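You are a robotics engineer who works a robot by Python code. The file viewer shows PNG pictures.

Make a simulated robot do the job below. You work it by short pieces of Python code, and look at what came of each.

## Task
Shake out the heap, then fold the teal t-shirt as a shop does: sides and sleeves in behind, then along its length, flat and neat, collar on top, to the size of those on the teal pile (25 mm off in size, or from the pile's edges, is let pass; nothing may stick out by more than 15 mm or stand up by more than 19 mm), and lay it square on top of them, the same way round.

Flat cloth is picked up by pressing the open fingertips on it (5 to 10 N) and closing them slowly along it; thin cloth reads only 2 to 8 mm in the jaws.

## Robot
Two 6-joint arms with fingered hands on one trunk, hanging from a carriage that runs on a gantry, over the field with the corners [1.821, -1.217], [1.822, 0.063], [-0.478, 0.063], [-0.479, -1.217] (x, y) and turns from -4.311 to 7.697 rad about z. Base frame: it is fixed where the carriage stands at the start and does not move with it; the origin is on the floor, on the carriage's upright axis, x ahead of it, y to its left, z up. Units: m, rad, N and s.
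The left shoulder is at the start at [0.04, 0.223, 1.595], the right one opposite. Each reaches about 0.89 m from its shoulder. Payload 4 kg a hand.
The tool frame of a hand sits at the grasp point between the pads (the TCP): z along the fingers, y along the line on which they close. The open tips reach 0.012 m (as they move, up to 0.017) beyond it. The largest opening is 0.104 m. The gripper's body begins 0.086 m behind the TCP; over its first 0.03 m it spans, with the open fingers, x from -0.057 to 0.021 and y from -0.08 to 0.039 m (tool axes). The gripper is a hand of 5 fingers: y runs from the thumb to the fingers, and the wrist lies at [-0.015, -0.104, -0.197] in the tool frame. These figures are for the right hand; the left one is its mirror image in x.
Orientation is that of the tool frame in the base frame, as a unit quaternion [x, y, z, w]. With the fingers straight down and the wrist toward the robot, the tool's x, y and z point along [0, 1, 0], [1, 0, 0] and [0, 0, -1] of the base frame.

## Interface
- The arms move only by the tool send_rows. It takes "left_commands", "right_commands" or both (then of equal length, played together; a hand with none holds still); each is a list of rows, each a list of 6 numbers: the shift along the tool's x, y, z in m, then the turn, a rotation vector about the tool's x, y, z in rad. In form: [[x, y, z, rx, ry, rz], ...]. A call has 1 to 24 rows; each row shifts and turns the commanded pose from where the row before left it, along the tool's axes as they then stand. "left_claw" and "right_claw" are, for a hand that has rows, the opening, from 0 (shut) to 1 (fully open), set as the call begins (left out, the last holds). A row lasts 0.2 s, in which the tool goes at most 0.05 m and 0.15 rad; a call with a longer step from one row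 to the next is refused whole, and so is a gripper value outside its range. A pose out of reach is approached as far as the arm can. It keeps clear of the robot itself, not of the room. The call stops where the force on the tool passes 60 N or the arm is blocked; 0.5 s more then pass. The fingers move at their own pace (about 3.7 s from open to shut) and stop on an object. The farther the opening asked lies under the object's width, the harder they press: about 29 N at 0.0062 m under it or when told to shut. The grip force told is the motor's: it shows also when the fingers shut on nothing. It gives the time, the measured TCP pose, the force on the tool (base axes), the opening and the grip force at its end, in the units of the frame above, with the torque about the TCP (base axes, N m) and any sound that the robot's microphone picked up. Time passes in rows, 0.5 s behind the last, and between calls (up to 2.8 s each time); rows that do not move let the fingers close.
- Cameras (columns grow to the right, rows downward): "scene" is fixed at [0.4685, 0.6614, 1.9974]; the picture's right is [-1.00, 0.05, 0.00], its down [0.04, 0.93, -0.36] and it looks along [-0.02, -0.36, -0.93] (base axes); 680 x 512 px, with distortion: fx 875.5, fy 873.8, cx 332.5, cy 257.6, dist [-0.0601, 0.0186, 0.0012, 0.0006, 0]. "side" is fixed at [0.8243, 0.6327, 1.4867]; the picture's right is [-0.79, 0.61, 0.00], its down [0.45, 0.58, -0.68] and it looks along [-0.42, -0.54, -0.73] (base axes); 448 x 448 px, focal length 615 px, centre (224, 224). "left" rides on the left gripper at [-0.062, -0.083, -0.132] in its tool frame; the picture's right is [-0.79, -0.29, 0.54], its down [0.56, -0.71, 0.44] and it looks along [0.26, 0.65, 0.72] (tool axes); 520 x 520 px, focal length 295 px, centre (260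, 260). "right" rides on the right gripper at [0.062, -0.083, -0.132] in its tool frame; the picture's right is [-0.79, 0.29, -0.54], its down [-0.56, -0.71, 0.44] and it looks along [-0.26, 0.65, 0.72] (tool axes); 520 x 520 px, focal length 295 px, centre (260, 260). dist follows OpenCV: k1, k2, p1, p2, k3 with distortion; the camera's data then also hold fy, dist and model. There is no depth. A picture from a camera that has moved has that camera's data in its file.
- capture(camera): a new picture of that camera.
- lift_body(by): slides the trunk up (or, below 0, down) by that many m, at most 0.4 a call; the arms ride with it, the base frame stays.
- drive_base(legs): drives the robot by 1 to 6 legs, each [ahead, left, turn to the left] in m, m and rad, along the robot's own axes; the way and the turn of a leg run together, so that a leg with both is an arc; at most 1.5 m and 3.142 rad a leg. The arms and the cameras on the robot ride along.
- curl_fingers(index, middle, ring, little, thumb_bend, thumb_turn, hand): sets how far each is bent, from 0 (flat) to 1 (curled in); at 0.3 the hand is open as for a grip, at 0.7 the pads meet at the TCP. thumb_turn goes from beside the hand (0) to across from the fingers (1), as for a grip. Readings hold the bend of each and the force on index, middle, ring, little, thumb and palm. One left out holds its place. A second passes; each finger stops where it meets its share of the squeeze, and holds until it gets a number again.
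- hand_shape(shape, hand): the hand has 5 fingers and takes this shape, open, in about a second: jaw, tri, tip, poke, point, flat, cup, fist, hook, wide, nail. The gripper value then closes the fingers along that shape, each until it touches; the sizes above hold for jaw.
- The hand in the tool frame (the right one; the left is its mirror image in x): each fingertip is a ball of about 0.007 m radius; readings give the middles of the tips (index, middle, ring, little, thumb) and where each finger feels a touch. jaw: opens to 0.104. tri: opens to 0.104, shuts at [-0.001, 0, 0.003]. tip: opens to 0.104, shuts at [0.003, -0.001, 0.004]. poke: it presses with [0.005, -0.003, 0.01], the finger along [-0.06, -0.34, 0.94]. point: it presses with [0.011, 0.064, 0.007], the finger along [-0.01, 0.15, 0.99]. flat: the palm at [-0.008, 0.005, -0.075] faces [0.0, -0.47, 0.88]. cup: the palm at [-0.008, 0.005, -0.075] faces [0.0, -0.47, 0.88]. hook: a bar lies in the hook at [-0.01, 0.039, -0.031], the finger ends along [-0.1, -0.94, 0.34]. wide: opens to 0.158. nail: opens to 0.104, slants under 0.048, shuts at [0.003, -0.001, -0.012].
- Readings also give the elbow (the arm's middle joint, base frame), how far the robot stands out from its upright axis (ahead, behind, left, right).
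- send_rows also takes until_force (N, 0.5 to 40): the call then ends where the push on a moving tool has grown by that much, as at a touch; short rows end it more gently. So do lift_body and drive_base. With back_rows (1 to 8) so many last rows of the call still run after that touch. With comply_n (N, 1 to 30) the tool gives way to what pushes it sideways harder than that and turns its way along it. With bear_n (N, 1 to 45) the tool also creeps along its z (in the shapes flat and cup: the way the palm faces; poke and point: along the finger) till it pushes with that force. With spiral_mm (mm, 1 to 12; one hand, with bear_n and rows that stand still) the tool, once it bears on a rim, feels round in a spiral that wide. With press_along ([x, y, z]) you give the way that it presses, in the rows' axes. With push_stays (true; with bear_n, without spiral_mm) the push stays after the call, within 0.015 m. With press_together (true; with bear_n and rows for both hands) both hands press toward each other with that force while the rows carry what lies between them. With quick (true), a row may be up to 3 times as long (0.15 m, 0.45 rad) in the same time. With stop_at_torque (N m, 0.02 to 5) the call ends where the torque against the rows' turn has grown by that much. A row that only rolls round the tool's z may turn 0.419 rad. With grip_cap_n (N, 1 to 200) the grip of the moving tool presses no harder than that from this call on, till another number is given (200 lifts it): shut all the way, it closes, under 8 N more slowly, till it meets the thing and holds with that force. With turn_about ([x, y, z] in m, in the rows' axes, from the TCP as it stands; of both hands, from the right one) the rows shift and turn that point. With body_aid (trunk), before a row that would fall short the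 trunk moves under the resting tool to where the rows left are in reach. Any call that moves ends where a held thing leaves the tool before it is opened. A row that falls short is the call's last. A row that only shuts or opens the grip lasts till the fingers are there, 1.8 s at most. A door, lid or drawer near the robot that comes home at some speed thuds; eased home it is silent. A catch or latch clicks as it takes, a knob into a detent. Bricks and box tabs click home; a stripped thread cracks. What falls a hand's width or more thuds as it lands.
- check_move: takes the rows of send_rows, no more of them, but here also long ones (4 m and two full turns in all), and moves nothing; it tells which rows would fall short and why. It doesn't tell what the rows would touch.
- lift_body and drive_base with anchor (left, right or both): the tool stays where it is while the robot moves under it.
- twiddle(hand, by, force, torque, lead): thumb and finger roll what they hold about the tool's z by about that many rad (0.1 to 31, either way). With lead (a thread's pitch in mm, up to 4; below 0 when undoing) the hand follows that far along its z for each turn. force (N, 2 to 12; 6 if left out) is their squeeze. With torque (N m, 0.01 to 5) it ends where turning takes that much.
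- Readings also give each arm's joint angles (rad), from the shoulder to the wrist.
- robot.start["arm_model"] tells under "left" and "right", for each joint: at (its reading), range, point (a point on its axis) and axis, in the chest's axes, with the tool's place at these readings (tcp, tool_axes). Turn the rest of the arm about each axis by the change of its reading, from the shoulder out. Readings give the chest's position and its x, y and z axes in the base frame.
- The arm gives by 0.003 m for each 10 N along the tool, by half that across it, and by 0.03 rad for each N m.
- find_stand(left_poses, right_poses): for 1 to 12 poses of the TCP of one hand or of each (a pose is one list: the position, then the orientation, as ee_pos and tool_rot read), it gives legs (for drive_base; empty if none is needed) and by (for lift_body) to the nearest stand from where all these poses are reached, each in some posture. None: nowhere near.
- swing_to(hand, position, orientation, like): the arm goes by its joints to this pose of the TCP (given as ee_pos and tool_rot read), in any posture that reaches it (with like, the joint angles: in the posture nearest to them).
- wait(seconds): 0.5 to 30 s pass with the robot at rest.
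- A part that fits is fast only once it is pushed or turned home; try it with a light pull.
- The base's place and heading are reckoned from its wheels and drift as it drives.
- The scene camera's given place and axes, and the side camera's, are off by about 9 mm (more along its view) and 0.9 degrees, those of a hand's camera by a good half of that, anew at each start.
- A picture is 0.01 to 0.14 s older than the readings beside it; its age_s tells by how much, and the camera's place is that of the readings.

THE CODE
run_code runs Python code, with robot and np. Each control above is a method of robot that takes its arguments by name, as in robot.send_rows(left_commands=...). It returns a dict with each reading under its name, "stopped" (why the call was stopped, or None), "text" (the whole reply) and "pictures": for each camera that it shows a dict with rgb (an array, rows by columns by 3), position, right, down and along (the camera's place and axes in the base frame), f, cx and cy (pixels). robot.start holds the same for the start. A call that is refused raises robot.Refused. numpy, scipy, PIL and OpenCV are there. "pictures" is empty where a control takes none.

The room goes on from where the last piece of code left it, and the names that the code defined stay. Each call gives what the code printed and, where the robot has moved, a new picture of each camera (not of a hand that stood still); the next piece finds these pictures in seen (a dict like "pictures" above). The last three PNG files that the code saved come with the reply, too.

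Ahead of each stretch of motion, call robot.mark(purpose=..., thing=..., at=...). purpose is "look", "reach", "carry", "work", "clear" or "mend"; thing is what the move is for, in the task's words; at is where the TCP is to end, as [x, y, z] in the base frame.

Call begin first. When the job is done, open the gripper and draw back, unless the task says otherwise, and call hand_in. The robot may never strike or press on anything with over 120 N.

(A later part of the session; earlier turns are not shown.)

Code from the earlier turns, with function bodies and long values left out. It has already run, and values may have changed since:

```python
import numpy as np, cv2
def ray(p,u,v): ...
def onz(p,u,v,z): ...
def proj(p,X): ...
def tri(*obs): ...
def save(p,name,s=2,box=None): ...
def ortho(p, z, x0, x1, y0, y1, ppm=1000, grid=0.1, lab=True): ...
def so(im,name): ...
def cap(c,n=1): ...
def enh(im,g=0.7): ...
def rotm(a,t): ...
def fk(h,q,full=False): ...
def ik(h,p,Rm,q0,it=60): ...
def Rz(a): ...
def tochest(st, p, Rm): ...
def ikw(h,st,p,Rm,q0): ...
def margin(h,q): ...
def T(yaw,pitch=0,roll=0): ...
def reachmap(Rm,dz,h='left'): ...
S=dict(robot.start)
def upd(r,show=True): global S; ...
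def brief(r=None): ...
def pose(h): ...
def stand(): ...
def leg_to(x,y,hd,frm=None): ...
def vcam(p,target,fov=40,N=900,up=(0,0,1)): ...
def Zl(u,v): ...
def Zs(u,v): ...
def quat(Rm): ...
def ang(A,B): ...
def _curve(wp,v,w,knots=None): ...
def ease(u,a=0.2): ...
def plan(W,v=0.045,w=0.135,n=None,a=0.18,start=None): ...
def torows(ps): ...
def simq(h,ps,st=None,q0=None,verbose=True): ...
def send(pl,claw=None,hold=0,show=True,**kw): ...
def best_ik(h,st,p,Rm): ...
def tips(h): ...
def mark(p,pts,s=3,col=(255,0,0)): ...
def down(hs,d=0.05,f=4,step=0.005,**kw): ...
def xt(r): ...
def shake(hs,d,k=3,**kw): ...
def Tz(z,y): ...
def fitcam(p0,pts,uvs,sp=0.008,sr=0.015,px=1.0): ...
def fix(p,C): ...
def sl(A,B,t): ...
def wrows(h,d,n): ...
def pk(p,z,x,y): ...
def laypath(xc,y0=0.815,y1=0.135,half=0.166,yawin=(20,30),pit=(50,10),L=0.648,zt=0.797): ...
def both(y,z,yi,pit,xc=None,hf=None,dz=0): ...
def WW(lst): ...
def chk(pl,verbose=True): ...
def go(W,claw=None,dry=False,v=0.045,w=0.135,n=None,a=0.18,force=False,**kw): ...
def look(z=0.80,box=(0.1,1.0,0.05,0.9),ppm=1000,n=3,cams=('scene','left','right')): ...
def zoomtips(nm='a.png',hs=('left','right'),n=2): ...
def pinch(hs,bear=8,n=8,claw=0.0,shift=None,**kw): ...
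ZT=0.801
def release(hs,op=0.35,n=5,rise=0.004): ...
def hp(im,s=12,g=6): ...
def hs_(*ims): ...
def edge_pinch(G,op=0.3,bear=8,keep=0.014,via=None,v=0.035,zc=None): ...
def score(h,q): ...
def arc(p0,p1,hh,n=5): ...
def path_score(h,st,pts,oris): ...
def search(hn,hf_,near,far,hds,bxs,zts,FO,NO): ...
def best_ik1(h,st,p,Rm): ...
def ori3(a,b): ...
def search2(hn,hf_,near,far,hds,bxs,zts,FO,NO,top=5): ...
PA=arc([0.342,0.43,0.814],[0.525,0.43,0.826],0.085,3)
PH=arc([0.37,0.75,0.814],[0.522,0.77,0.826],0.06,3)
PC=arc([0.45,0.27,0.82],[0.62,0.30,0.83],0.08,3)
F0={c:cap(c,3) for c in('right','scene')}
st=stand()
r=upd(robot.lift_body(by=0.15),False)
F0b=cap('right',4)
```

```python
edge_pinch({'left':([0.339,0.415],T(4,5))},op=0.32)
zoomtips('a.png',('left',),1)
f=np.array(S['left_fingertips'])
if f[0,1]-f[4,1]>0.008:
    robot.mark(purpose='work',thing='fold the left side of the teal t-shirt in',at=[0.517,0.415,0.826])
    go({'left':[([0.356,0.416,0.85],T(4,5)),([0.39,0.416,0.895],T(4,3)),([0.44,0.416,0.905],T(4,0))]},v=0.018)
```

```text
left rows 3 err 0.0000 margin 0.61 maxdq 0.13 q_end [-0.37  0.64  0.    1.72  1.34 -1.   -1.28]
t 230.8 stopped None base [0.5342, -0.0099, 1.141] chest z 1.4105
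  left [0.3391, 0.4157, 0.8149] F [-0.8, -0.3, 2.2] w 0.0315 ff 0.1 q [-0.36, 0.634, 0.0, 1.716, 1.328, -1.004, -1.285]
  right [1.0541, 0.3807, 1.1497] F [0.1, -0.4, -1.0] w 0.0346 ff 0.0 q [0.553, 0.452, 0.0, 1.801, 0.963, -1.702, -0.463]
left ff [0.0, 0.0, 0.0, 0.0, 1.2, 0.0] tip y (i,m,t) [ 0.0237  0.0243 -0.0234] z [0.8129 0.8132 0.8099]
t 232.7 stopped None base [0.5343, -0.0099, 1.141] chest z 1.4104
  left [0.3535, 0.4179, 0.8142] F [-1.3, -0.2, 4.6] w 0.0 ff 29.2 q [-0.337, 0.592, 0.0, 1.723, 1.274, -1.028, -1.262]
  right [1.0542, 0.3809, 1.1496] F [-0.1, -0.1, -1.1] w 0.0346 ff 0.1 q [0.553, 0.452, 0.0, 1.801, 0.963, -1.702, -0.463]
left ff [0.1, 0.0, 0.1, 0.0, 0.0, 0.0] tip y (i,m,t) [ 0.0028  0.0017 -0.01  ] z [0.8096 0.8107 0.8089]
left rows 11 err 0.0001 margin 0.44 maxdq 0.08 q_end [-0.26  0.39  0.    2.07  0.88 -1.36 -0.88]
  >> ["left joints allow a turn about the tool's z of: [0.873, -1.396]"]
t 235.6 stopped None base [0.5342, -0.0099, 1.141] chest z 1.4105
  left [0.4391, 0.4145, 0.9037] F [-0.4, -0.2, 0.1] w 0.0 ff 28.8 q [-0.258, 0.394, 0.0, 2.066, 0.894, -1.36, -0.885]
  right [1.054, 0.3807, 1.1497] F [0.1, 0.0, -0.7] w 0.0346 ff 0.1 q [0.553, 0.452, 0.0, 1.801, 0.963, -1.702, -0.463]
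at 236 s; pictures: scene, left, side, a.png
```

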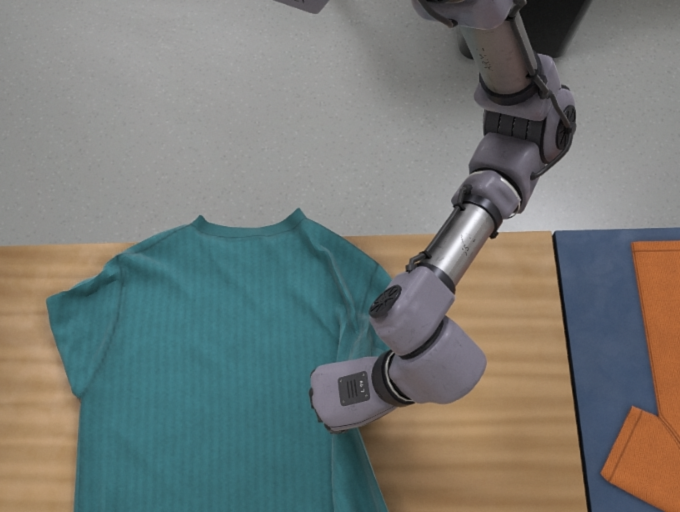

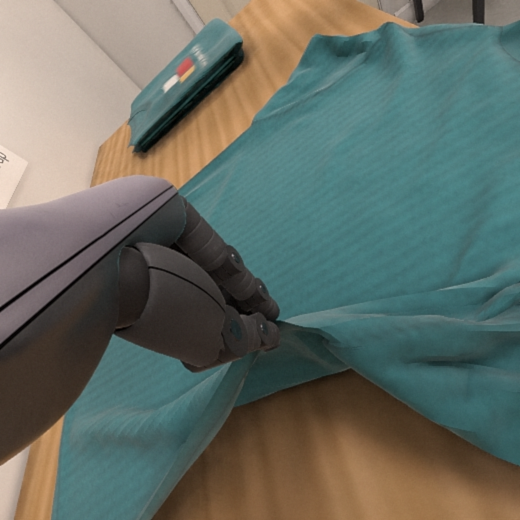

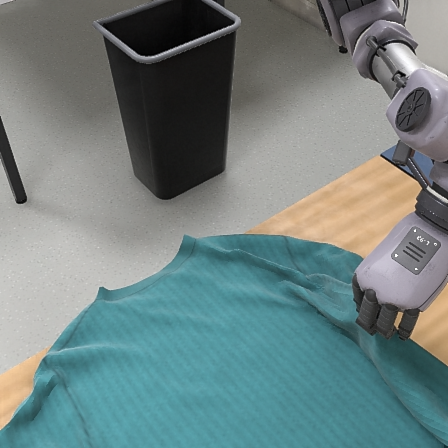

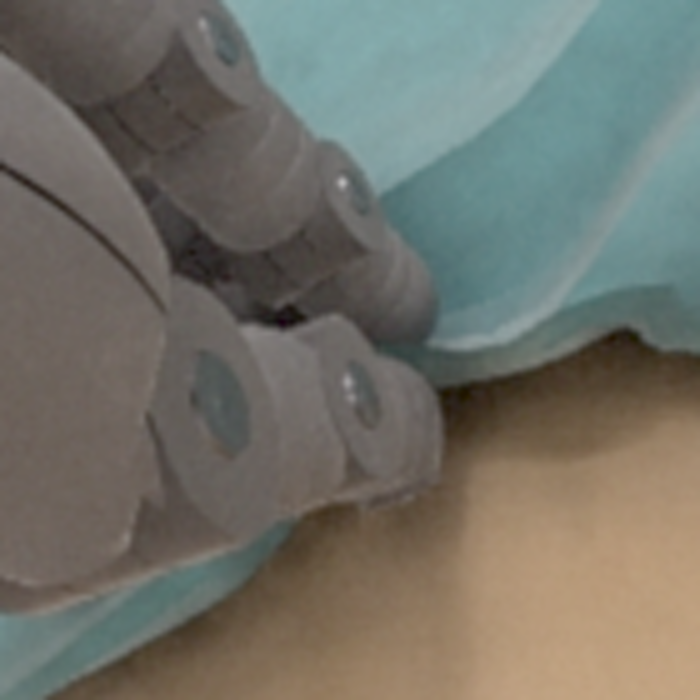

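```python
go({'left':[([0.485,0.416,0.88],T(4,0)),([0.518,0.416,0.828],T(4,0))]},v=0.018)
F2=look(0.805,box=(0.2,0.9,0.05,0.85),ppm=1300,n=2,cams=('scene','left'))
```

```text
left rows 8 err 0.0002 margin 0.45 maxdq 0.08 q_end [-0.12  0.04  0.    1.77  0.62 -1.34 -1.11]
  >> ["left joints allow a turn about the tool's z of: [1.222, -0.698]"]
t 237.8 stopped None base [0.5342, -0.0099, 1.141] chest z 1.4105
  left [0.5186, 0.4169, 0.8274] F [-0.4, -0.3, 0.8] w 0.0 ff 29.3 q [-0.117, 0.04, 0.0, 1.763, 0.609, -1.337, -1.112]
  right [1.0541, 0.3808, 1.1497] F [-0.1, -0.2, -0.9] w 0.0346 ff 0.0 q [0.553, 0.452, 0.0, 1.801, 0.963, -1.702, -0.463]
at 238 s; pictures: scene, left, side, a.png, b.png
```

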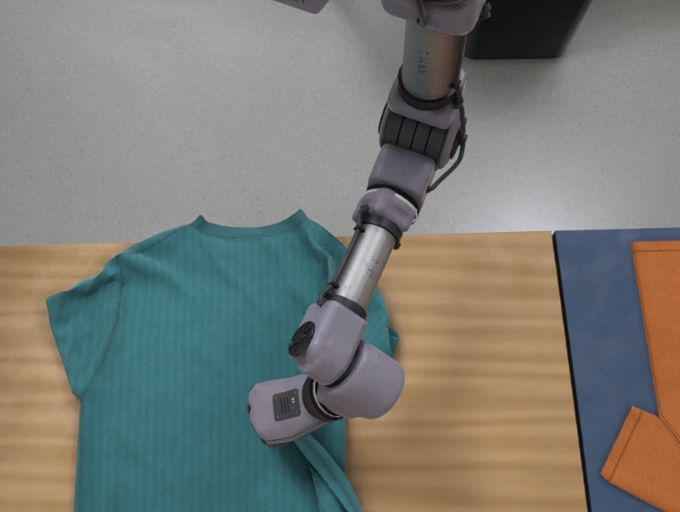

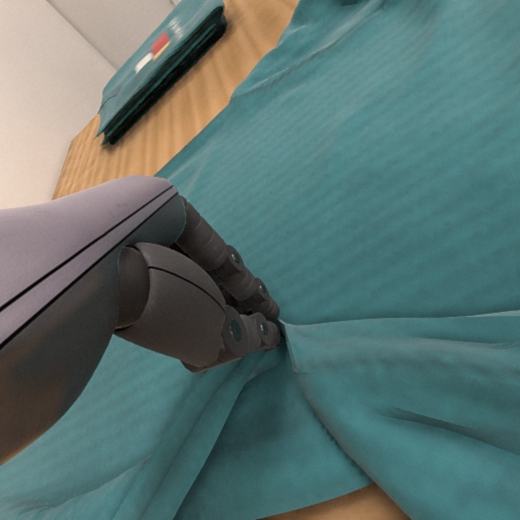

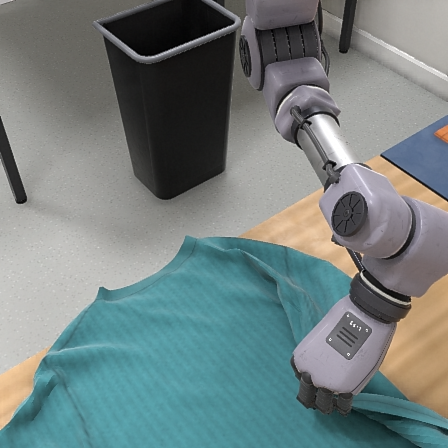

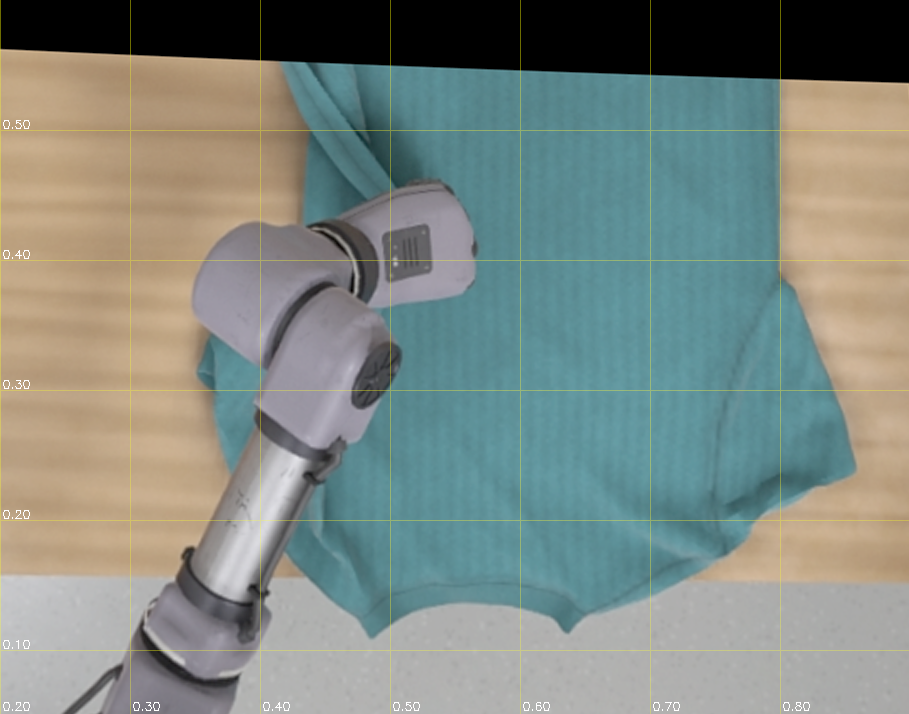

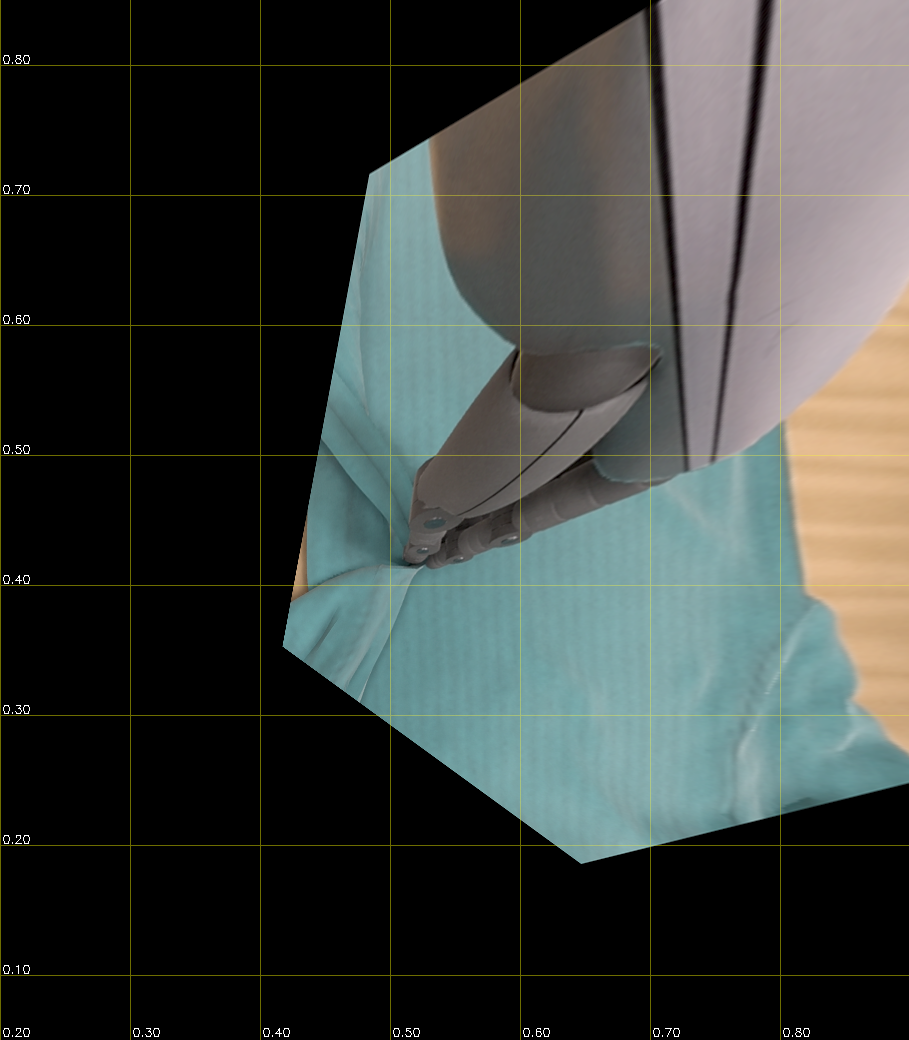

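```python
def let_go(hs,op=0.3,slide=0.011,rise=0.008,n=5):
    a={}
    for h in hs:
        d=pose(h)[1][:,1]*[1,1,0];d/=np.linalg.norm(d)
        a[h+'_commands']=wrows(h,slide*d+[0,0,rise],n);a[h+'_claw']=op
    return upd(robot.send_rows(**a),False)
robot.mark(purpose='clear',thing='left side of the teal t-shirt',at=[0.50,0.42,0.92])
let_go(['left'])
pL,RL=pose('left')
go({'left':[(pL+[0,0,0.04],RL),([0.36,0.47,0.96],T(10,0))]},v=0.04)
robot.mark(purpose='reach',thing='left sleeve of the teal t-shirt',at=[0.37,0.30,0.815])
r=upd(robot.drive_base(legs=[leg_to(0.61,-0.11,np.radians(66))]));xt(r)
F3=look(0.805,box=(0.25,0.75,0.08,0.58),ppm=2000,n=3,cams=('scene','left','side'))
```

```text
left rows 9 err 0.0002 margin 0.38 maxdq 0.23 q_end [-0.34  0.92  0.    2.08  1.24 -1.03 -0.68]
  >> ["left joints allow a turn about the tool's z of: [1.047, -2.793]"]
t 242.4 stopped None base [0.5342, -0.0099, 1.141] chest z 1.4105
  left [0.3609, 0.469, 0.9592] F [-0.2, -0.1, 0.3] w 0.0322 ff 0.1 q [-0.335, 0.909, 0.0, 2.084, 1.225, -1.037, -0.682]
  right [1.0543, 0.3806, 1.1497] F [0.2, -0.5, -1.5] w 0.0346 ff 0.1 q [0.553, 0.452, 0.0, 1.801, 0.963, -1.702, -0.463]
t 243.9 stopped None base [0.6071, -0.1084, 1.149] chest z 1.4105
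  left [0.431, 0.3681, 0.9597] F [0.0, -0.3, 0.1] w 0.0322 ff 0.1 q [-0.337, 0.913, 0.0, 2.086, 1.225, -1.033, -0.681]
  right [1.1253, 0.2859, 1.1497] F [0.0, -0.3, -0.9] w 0.0346 ff 0.1 q [0.553, 0.452, 0.0, 1.801, 0.963, -1.702, -0.463]
at 244 s; pictures: scene, right, left, side, a.png, b.png, c.png
```

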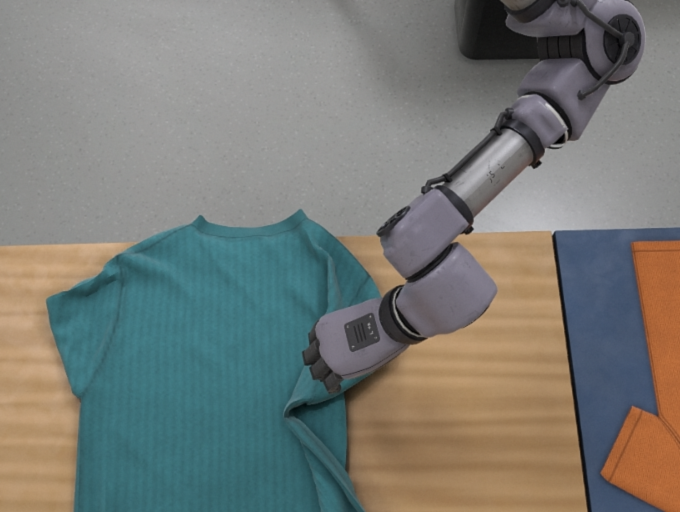

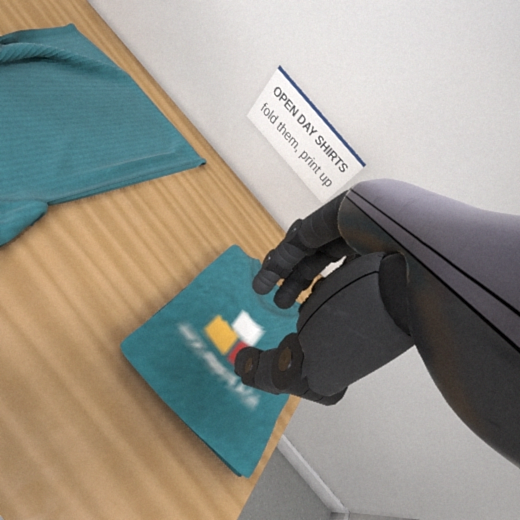

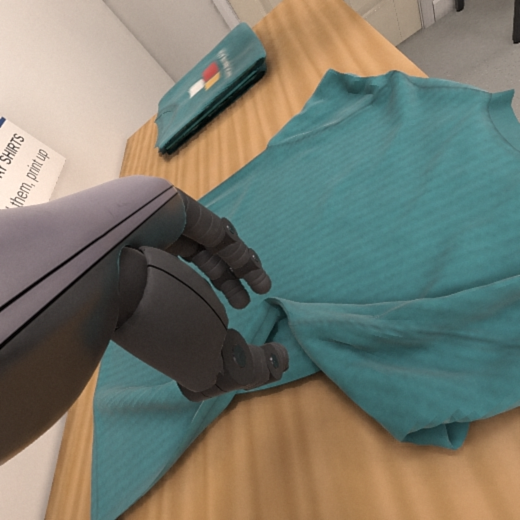

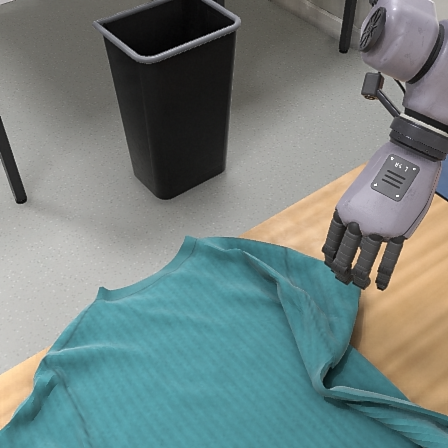

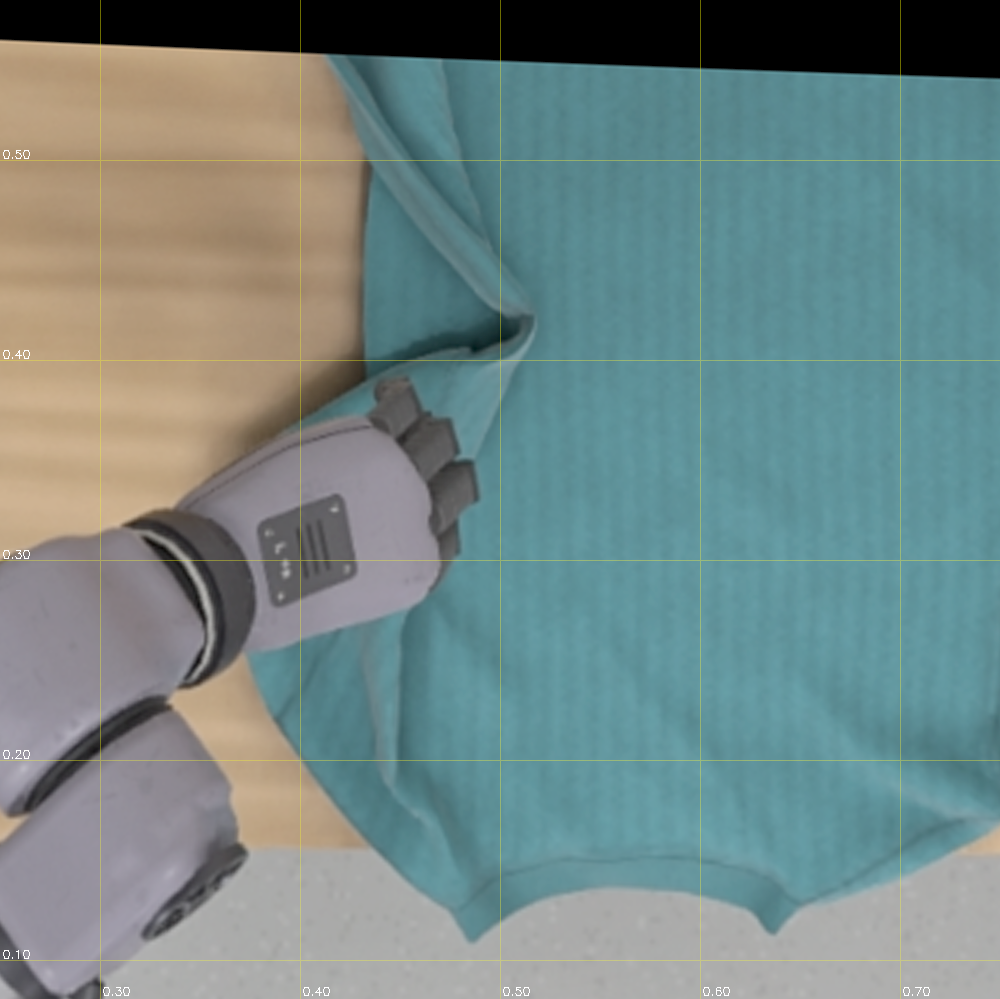

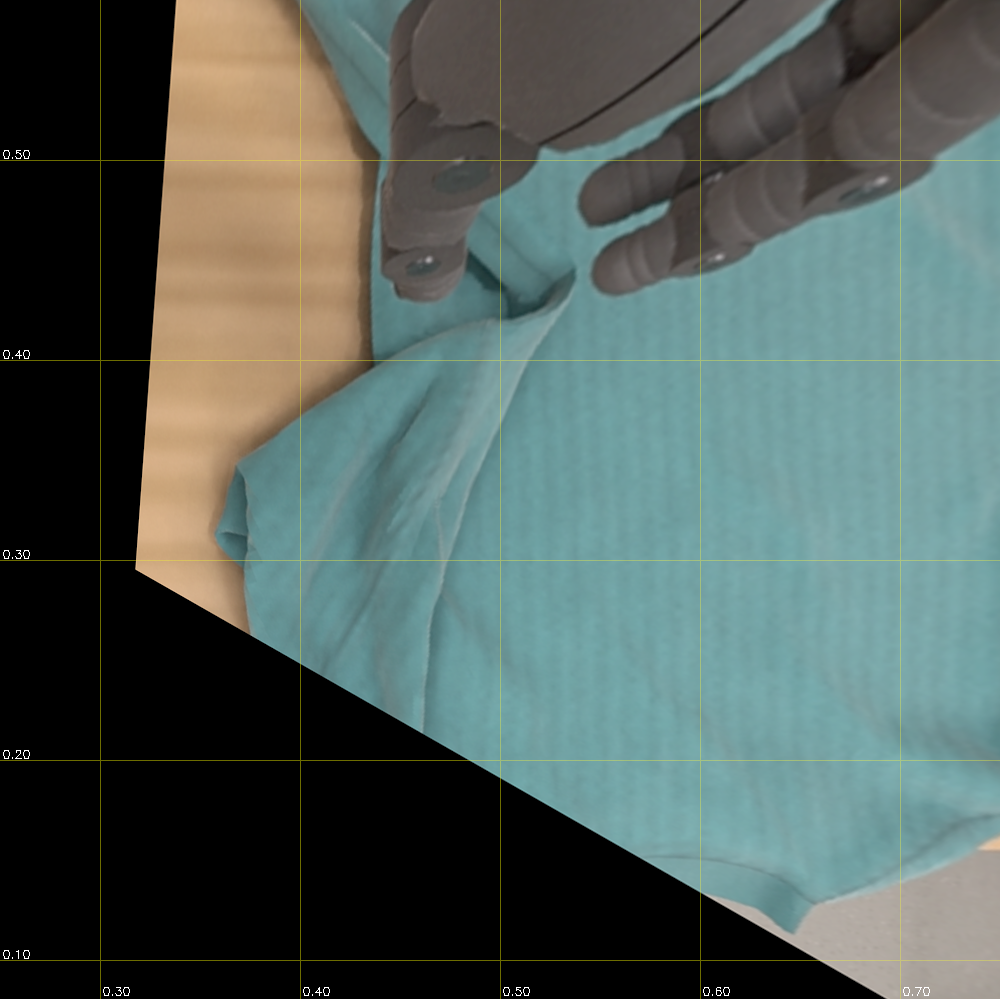

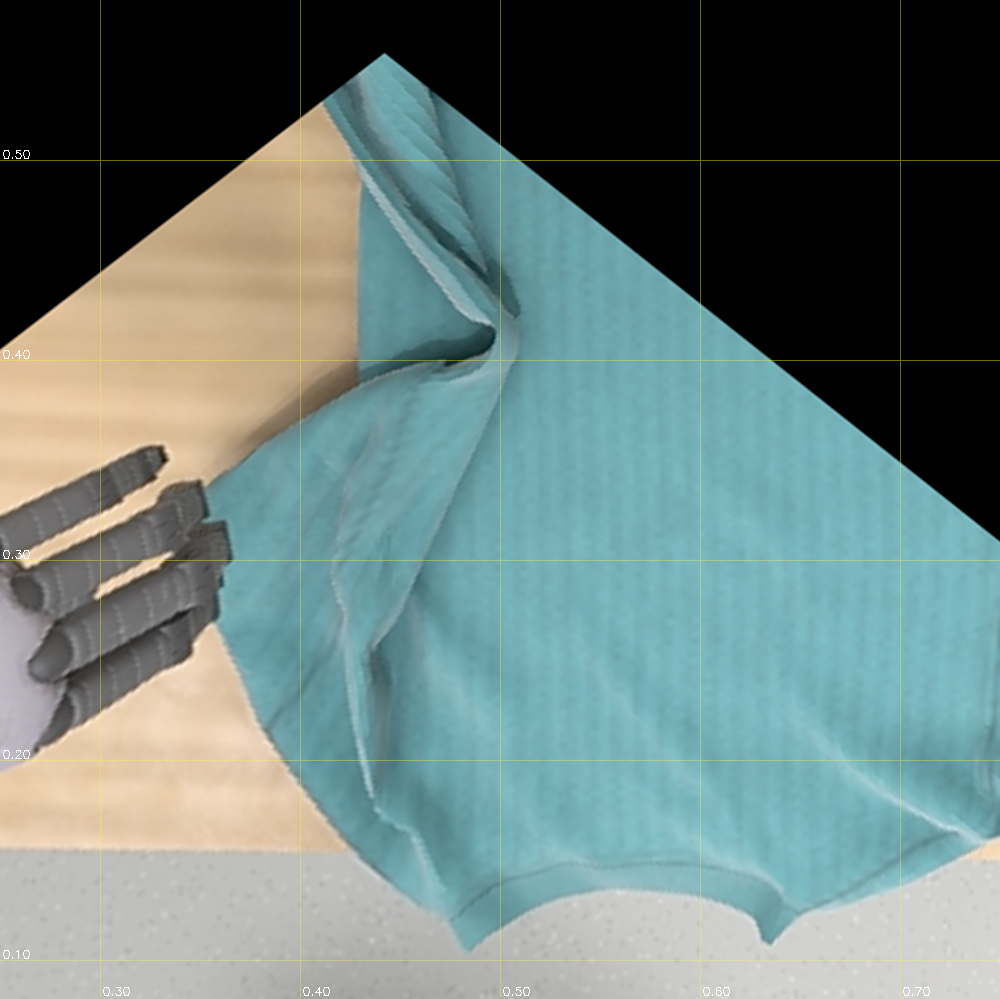

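```python
so(enh(ortho(cap('right',3),0.837,0.95,1.42,0.25,0.78,1800,0.05),0.7),'c.png');PILEV=cap('right',4)
go({'left':[([0.345,0.318,0.862],T(8,5))]},claw={'left':0.26},v=0.035)
F4=cap('left',3)
so(enh(ortho(F4,0.805,0.32,0.44,0.26,0.38,7000,0.01),0.55),'a.png')
so(enh(vcam(F4,[0.365,0.32,0.805],30,800)['rgb'],0.55),'b.png')
```

```text
left rows 5 err 0.0001 margin 0.43 maxdq 0.18 q_end [-0.56  0.99  0.    1.8   1.68 -0.75 -1.28]
  >> ["left joints allow a turn about the tool's z of: [1.396, -3.316]"]
t 245.9 stopped None base [0.6074, -0.1087, 1.149] chest z 1.4105
  left [0.3451, 0.3186, 0.8625] F [-0.3, 0.0, 0.2] w 0.0275 ff 0.2 q [-0.557, 0.99, 0.0, 1.798, 1.669, -0.756, -1.278]
  right [1.1256, 0.2857, 1.1498] F [0.0, -0.4, -0.8] w 0.0346 ff 0.1 q [0.553, 0.452, 0.0, 1.801, 0.963, -1.702, -0.463]
at 246 s; pictures: scene, left, side, c.png, a.png, b.png
```

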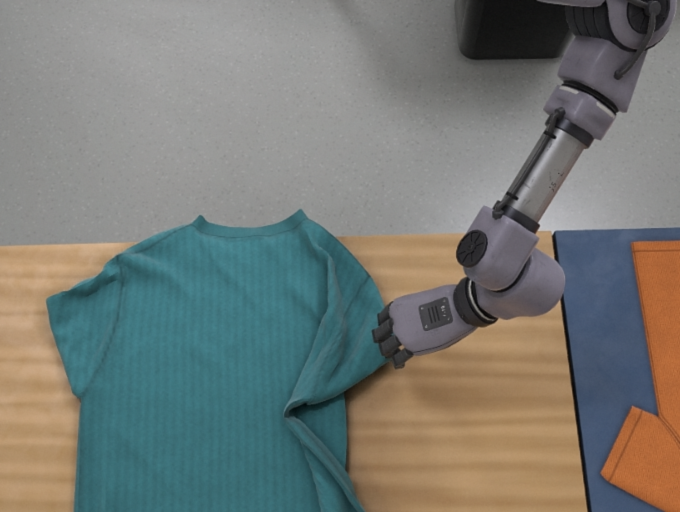

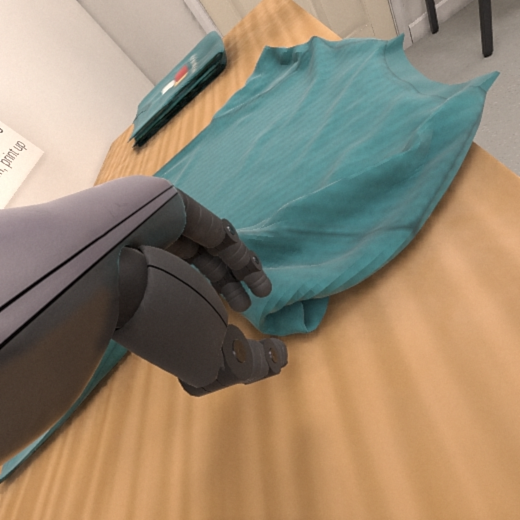

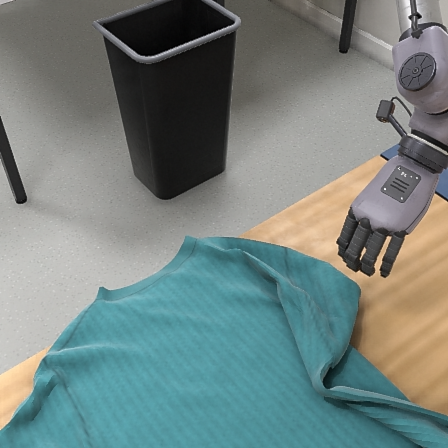

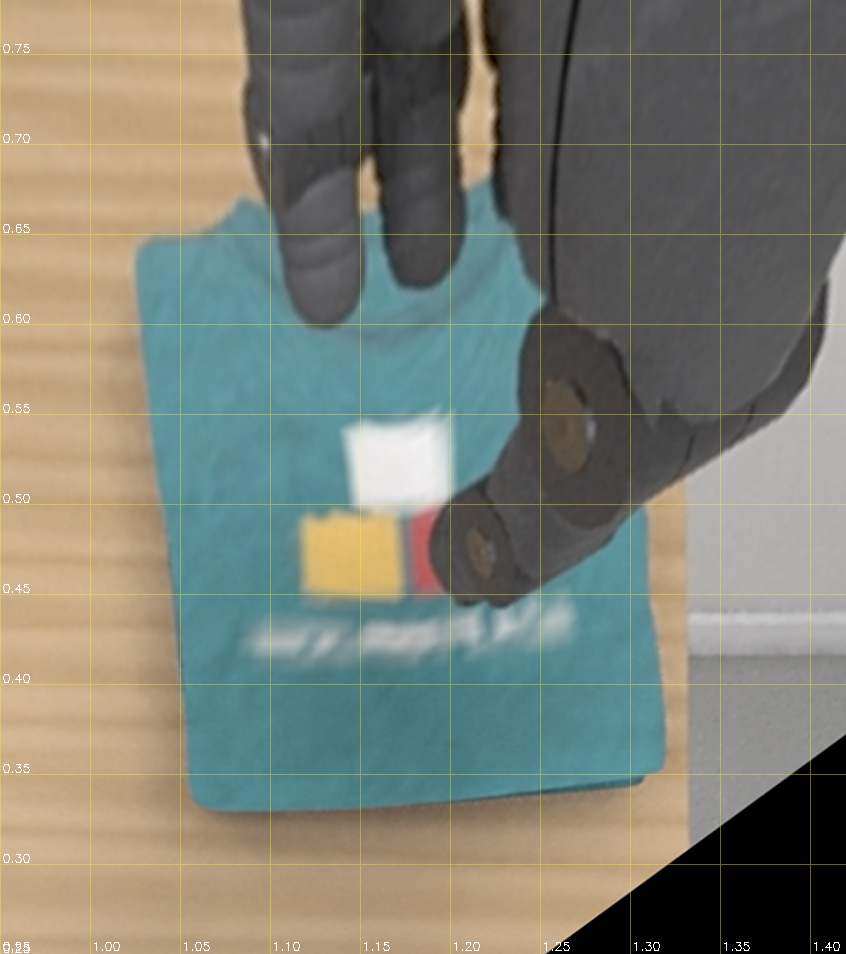

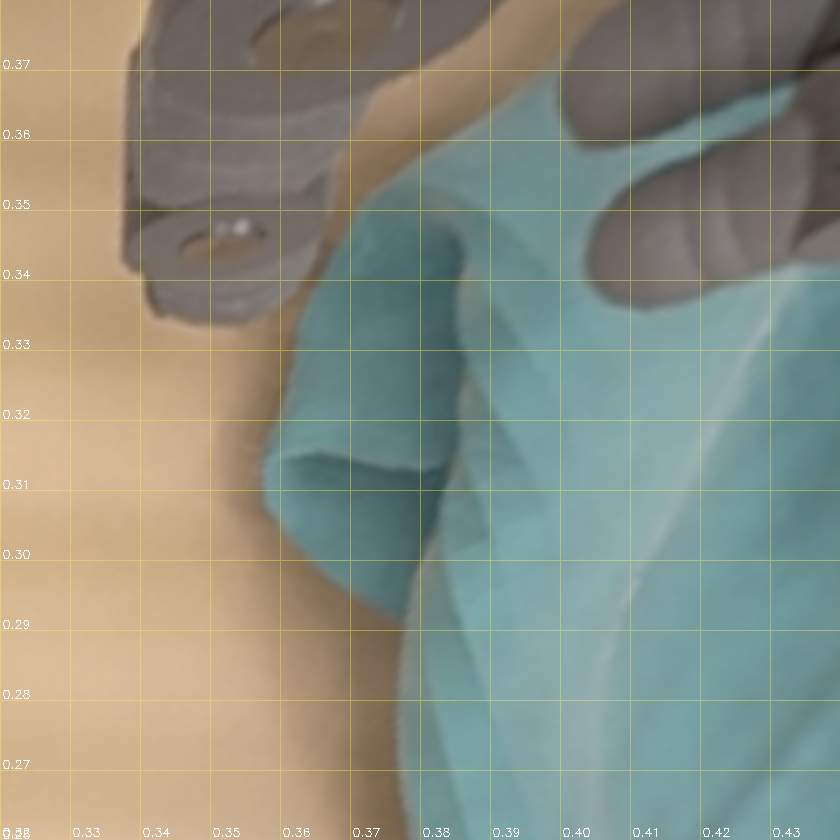

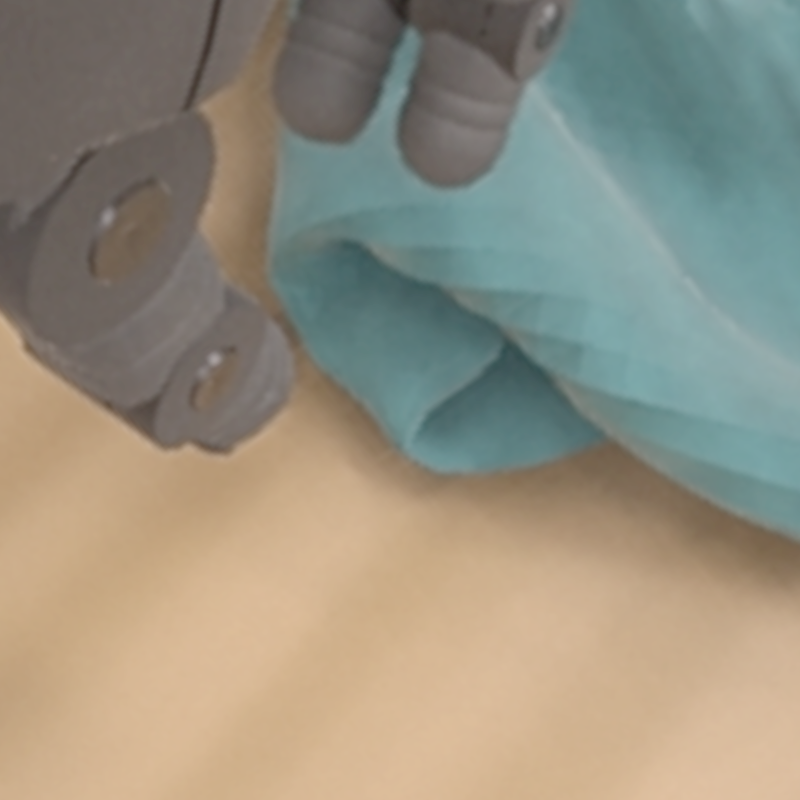

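```python
robot.mark(purpose='reach',thing='left cuff of the teal t-shirt',at=[0.355,0.32,0.813])
def edge_pinch(G,op=0.3,bear=8,keep=0.014,via=None,v=0.035,zc=None,above=0.035):
    W={}
    for h,(xy,Rm) in G.items():
        t=Rm@np.array([0,-(0.0065+0.052*op),0.003]);tf=Rm@np.array([0,(0.0065+0.052*op),0.004])
        z=(zc[h] if zc else ZT)+0.0085-min(t[2],tf[2])+0.001
        W[h]=(via[h] if via else [])+([(np.r_[xy,z+above],Rm)] if above else [])+[(np.r_[xy,z],Rm)]
    go(W,claw={h:op for h in G},v=v,a=0.25,show=False)
    hs=list(G);pinch(hs,bear,1,claw=None)
    a={}
    for h in hs:
        Rm=pose(h)[1];d=Rm[:,1].copy();d[2]=0;d*=(keep[h] if isinstance(keep,dict) else keep)/np.linalg.norm(d)
        n=int(round(op*17));a[h+'_commands']=wrows(h,d,n)+[[0.]*6]*3;a[h+'_claw']=0.0
    pa=np.mean([pose(h)[1].T@np.array([0,0,-1.]) for h in hs],0);pa/=np.linalg.norm(pa)
    r=upd(robot.send_rows(**a,bear_n=bear,press_along=[float(x) for x in pa]));xt(r)
    ok=True
    for h in hs:
        f=np.array(S[h+'_fingertips']);print(h,'ff',S[h+'_finger forces'],'tip y (i,m,t)',f[[0,1,4],1],'z',tips(h)[[0,1,4],2]);ok&=bool(f[0,1]-f[4,1]>0.007)
    return ok
ok=edge_pinch({'left':([0.352,0.319],T(2,4))},op=0.26,keep=0.004,above=0.02,v=0.02)
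zoomtips('a.png',('left',),1);print(ok)
```

```text
left rows 3 err 0.0000 margin 0.59 maxdq 0.11 q_end [-0.39  0.78  0.    1.62  1.53 -0.99 -1.44]
t 247.5 stopped None base [0.6075, -0.1088, 1.149] chest z 1.4106
  left [0.3521, 0.319, 0.8148] F [-0.8, -0.8, 4.1] w 0.0262 ff 0.1 q [-0.379, 0.773, 0.0, 1.616, 1.525, -0.997, -1.443]
  right [1.1255, 0.2858, 1.1497] F [-0.1, -0.5, -1.0] w 0.0346 ff 0.1 q [0.553, 0.452, 0.0, 1.801, 0.963, -1.702, -0.463]
left ff [0.0, 0.1, 0.0, 0.1, 0.0, 0.1] tip y (i,m,t) [ 0.0198  0.0211 -0.0217] z [0.8122 0.8121 0.8102]
t 249.4 stopped None base [0.6074, -0.1088, 1.149] chest z 1.4105
  left [0.3563, 0.319, 0.8141] F [1.1, -0.4, 5.7] w 0.0 ff 29.1 q [-0.375, 0.761, 0.0, 1.623, 1.506, -1.0, -1.433]
  right [1.1256, 0.2858, 1.1498] F [-0.4, -0.6, -1.1] w 0.0346 ff 0.0 q [0.553, 0.452, 0.0, 1.801, 0.963, -1.702, -0.463]
left ff [0.0, 0.0, 0.0, 0.0, 0.0, 0.1] tip y (i,m,t) [-0.0014 -0.0003 -0.0047] z [0.8112 0.8093 0.8114]
False
at 250 s; pictures: scene, left, side, a.png
```

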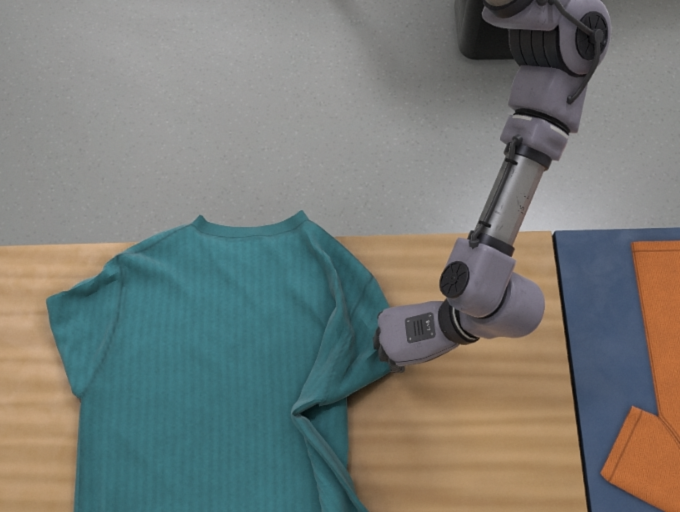

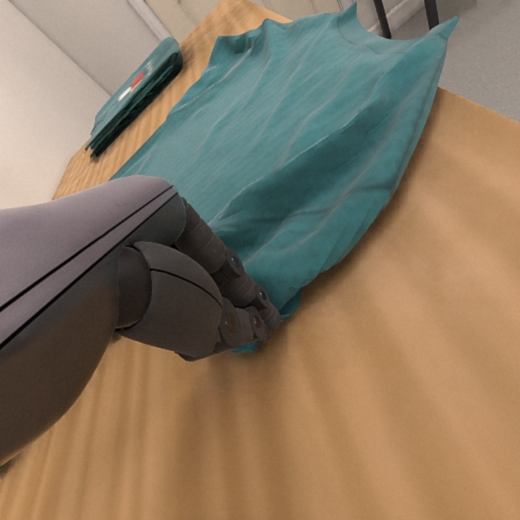

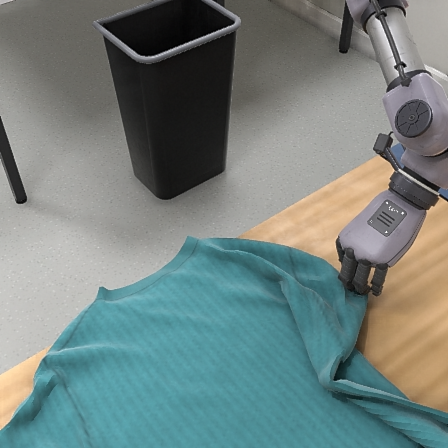

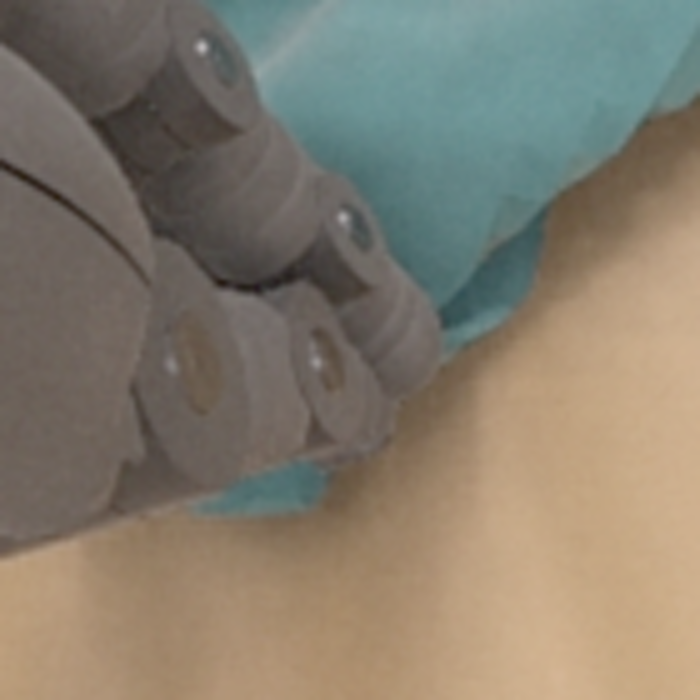

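```python
robot.mark(purpose='mend',thing='left sleeve of the teal t-shirt (pinch again)',at=[0.38,0.322,0.815])
go({'left':[([0.357,0.32,0.84],T(2,6)),([0.364,0.322,0.845],T(2,8))]},claw={'left':0.34},n=5,show=False)
F4=cap('left',2);so(enh(ortho(F4,0.805,0.32,0.44,0.26,0.38,6000,0.01),0.55),'b.png')
ok=edge_pinch({'left':([0.365,0.322],T(2,8))},op=0.34,keep=0.012,above=0,v=0.015)
zoomtips('a.png',('left',),1);print(ok)
```

```text
left rows 5 err 0.0001 margin 0.72 maxdq 0.04 q_end [-0.43  0.86  0.    1.69  1.67 -0.94 -1.44]
left rows 2 err 0.0000 margin 0.73 maxdq 0.05 q_end [-0.36  0.77  0.    1.58  1.62 -1.   -1.51]
t 252.7 stopped None base [0.6074, -0.1088, 1.149] chest z 1.4106
  left [0.364, 0.3227, 0.8161] F [-0.4, -0.6, 5.4] w 0.0354 ff 0.1 q [-0.354, 0.764, 0.0, 1.58, 1.607, -1.002, -1.501]
  right [1.1254, 0.2859, 1.1497] F [-0.1, -0.1, -0.9] w 0.0346 ff 0.0 q [0.553, 0.452, 0.0, 1.801, 0.963, -1.702, -0.463]
left ff [0.0, 0.0, 0.0, 0.1, 4.3, 0.0] tip y (i,m,t) [ 0.0249  0.025  -0.0251] z [0.8165 0.8155 0.8096]
t 254.7 stopped None base [0.6074, -0.1087, 1.149] chest z 1.4105
  left [0.378, 0.3231, 0.8165] F [0.2, -0.8, 9.1] w 0.0 ff 28.8 q [-0.344, 0.735, 0.0, 1.6, 1.569, -1.011, -1.471]
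  right [1.1254, 0.286, 1.1497] F [0.1, 0.0, -0.8] w 0.0346 ff 0.1 q [0.553, 0.452, 0.0, 1.801, 0.963, -1.702, -0.463]
left ff [0.1, 0.0, 0.0, 0.1, 0.1, 0.1] tip y (i,m,t) [ 0.0077  0.0054 -0.0071] z [0.8125 0.8112 0.8109]
True
at 255 s; pictures: scene, left, side, b.png, a.png
```

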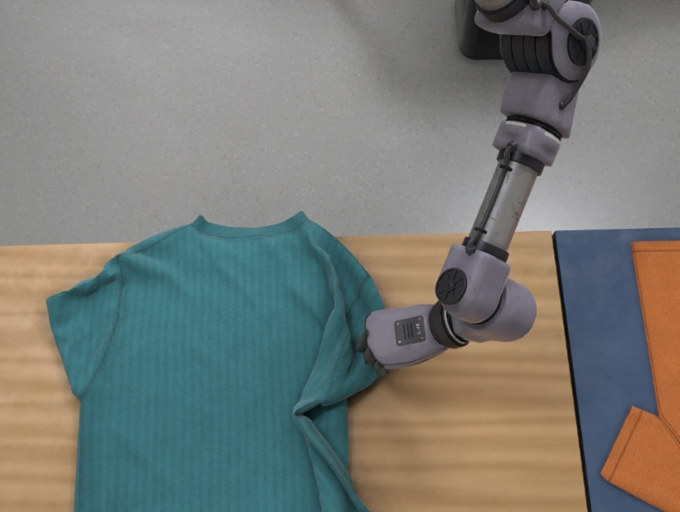

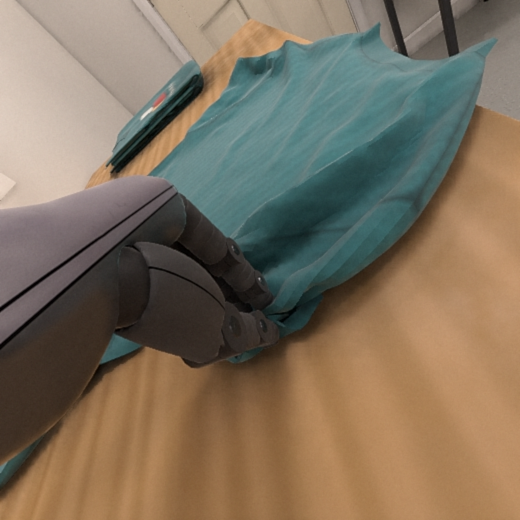

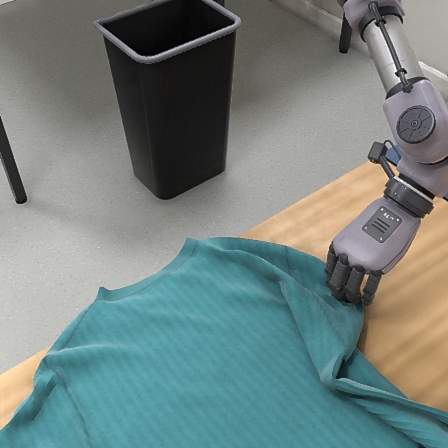

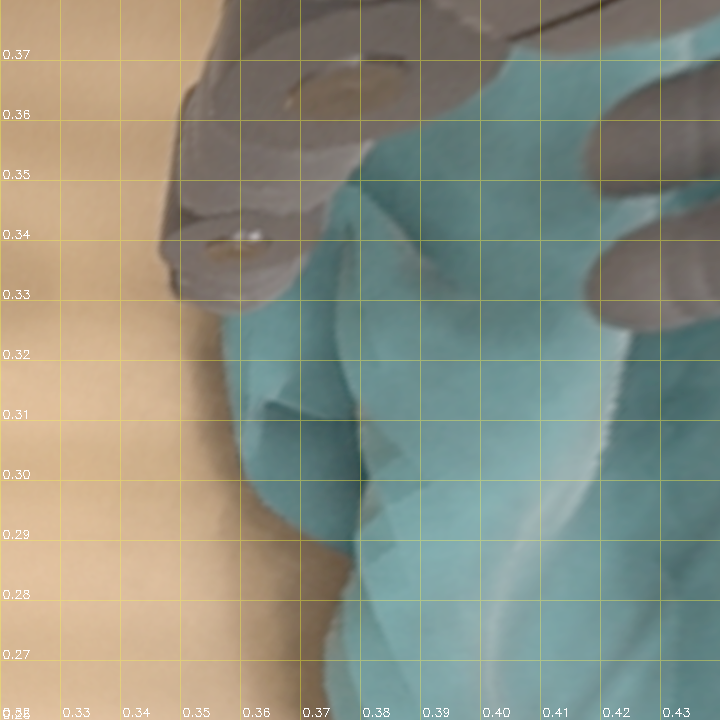

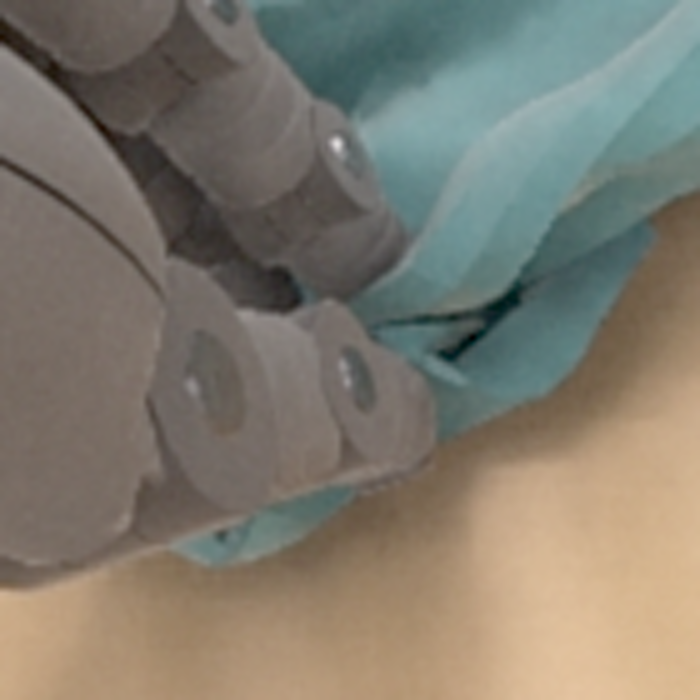

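```python
robot.mark(purpose='work',thing='fold the left sleeve of the teal t-shirt in',at=[0.56,0.245,0.83])
go({'left':[([0.36,0.30,0.845],T(2,8)),([0.335,0.255,0.875],T(0,6)),([0.375,0.243,0.925],T(0,3)),([0.44,0.243,0.937],T(0,0))]},v=0.02)
F5=look(0.805,box=(0.25,0.75,0.08,0.58),ppm=1600,n=1,cams=('scene',))
```

```text
left rows 16 err 0.0750 margin 0.00 maxdq 0.28 q_end [-1.15  2.24  0.    2.31  2.2   0.44 -1.15]
CHECK: left hand would fall short: row 13, 14, 15 (row 13: joint 1 at its end (1 is at the shoulder); short by 0.016 m and 0.017 rad; another posture of the arm reaches the last pose; with body_aid the robot looks for a place from which the rows are in reach)
left fingertips at the last pose, as now bent (base frame): [[0.446, 0.236, 0.929], [0.444, 0.252, 0.929], [0.439, 0.268, 0.934], [0.44, 0.284, 0.946], [0.431, 0.242, 0.93]]
Traceback (most recent call last):
  File "code88", line 3, in <module>
    go({'left':[([0.36,0.30,0.845],T(2,8)),([0.335,0.255,0.875],T(0,6)),([0.375,0.243,0.925],T(0,3)),([0.44,0.243,0.937],T(0,0))]},v=0.02)
    ~~^^^^^^^^^^^^^^^^^^^^^^^^^^^^^^^^^^^^^^^^^^^^^^^^^^^^^^^^^^^^^^^^^^^^^^^^^^^^^^^^^^^^^^^^^^^^^^^^^^^^^^^^^^^^^^^^^^^^^^^^^^^^^^^^^^^^
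  File "code49", line 14, in go
    if bad and not force: raise RuntimeError('out of reach')
                          ^^^^^^^^^^^^^^^^^^^^^^^^^^^^^^^^^^
RuntimeError: out of reach
at 255 s; pictures: scene, side
```

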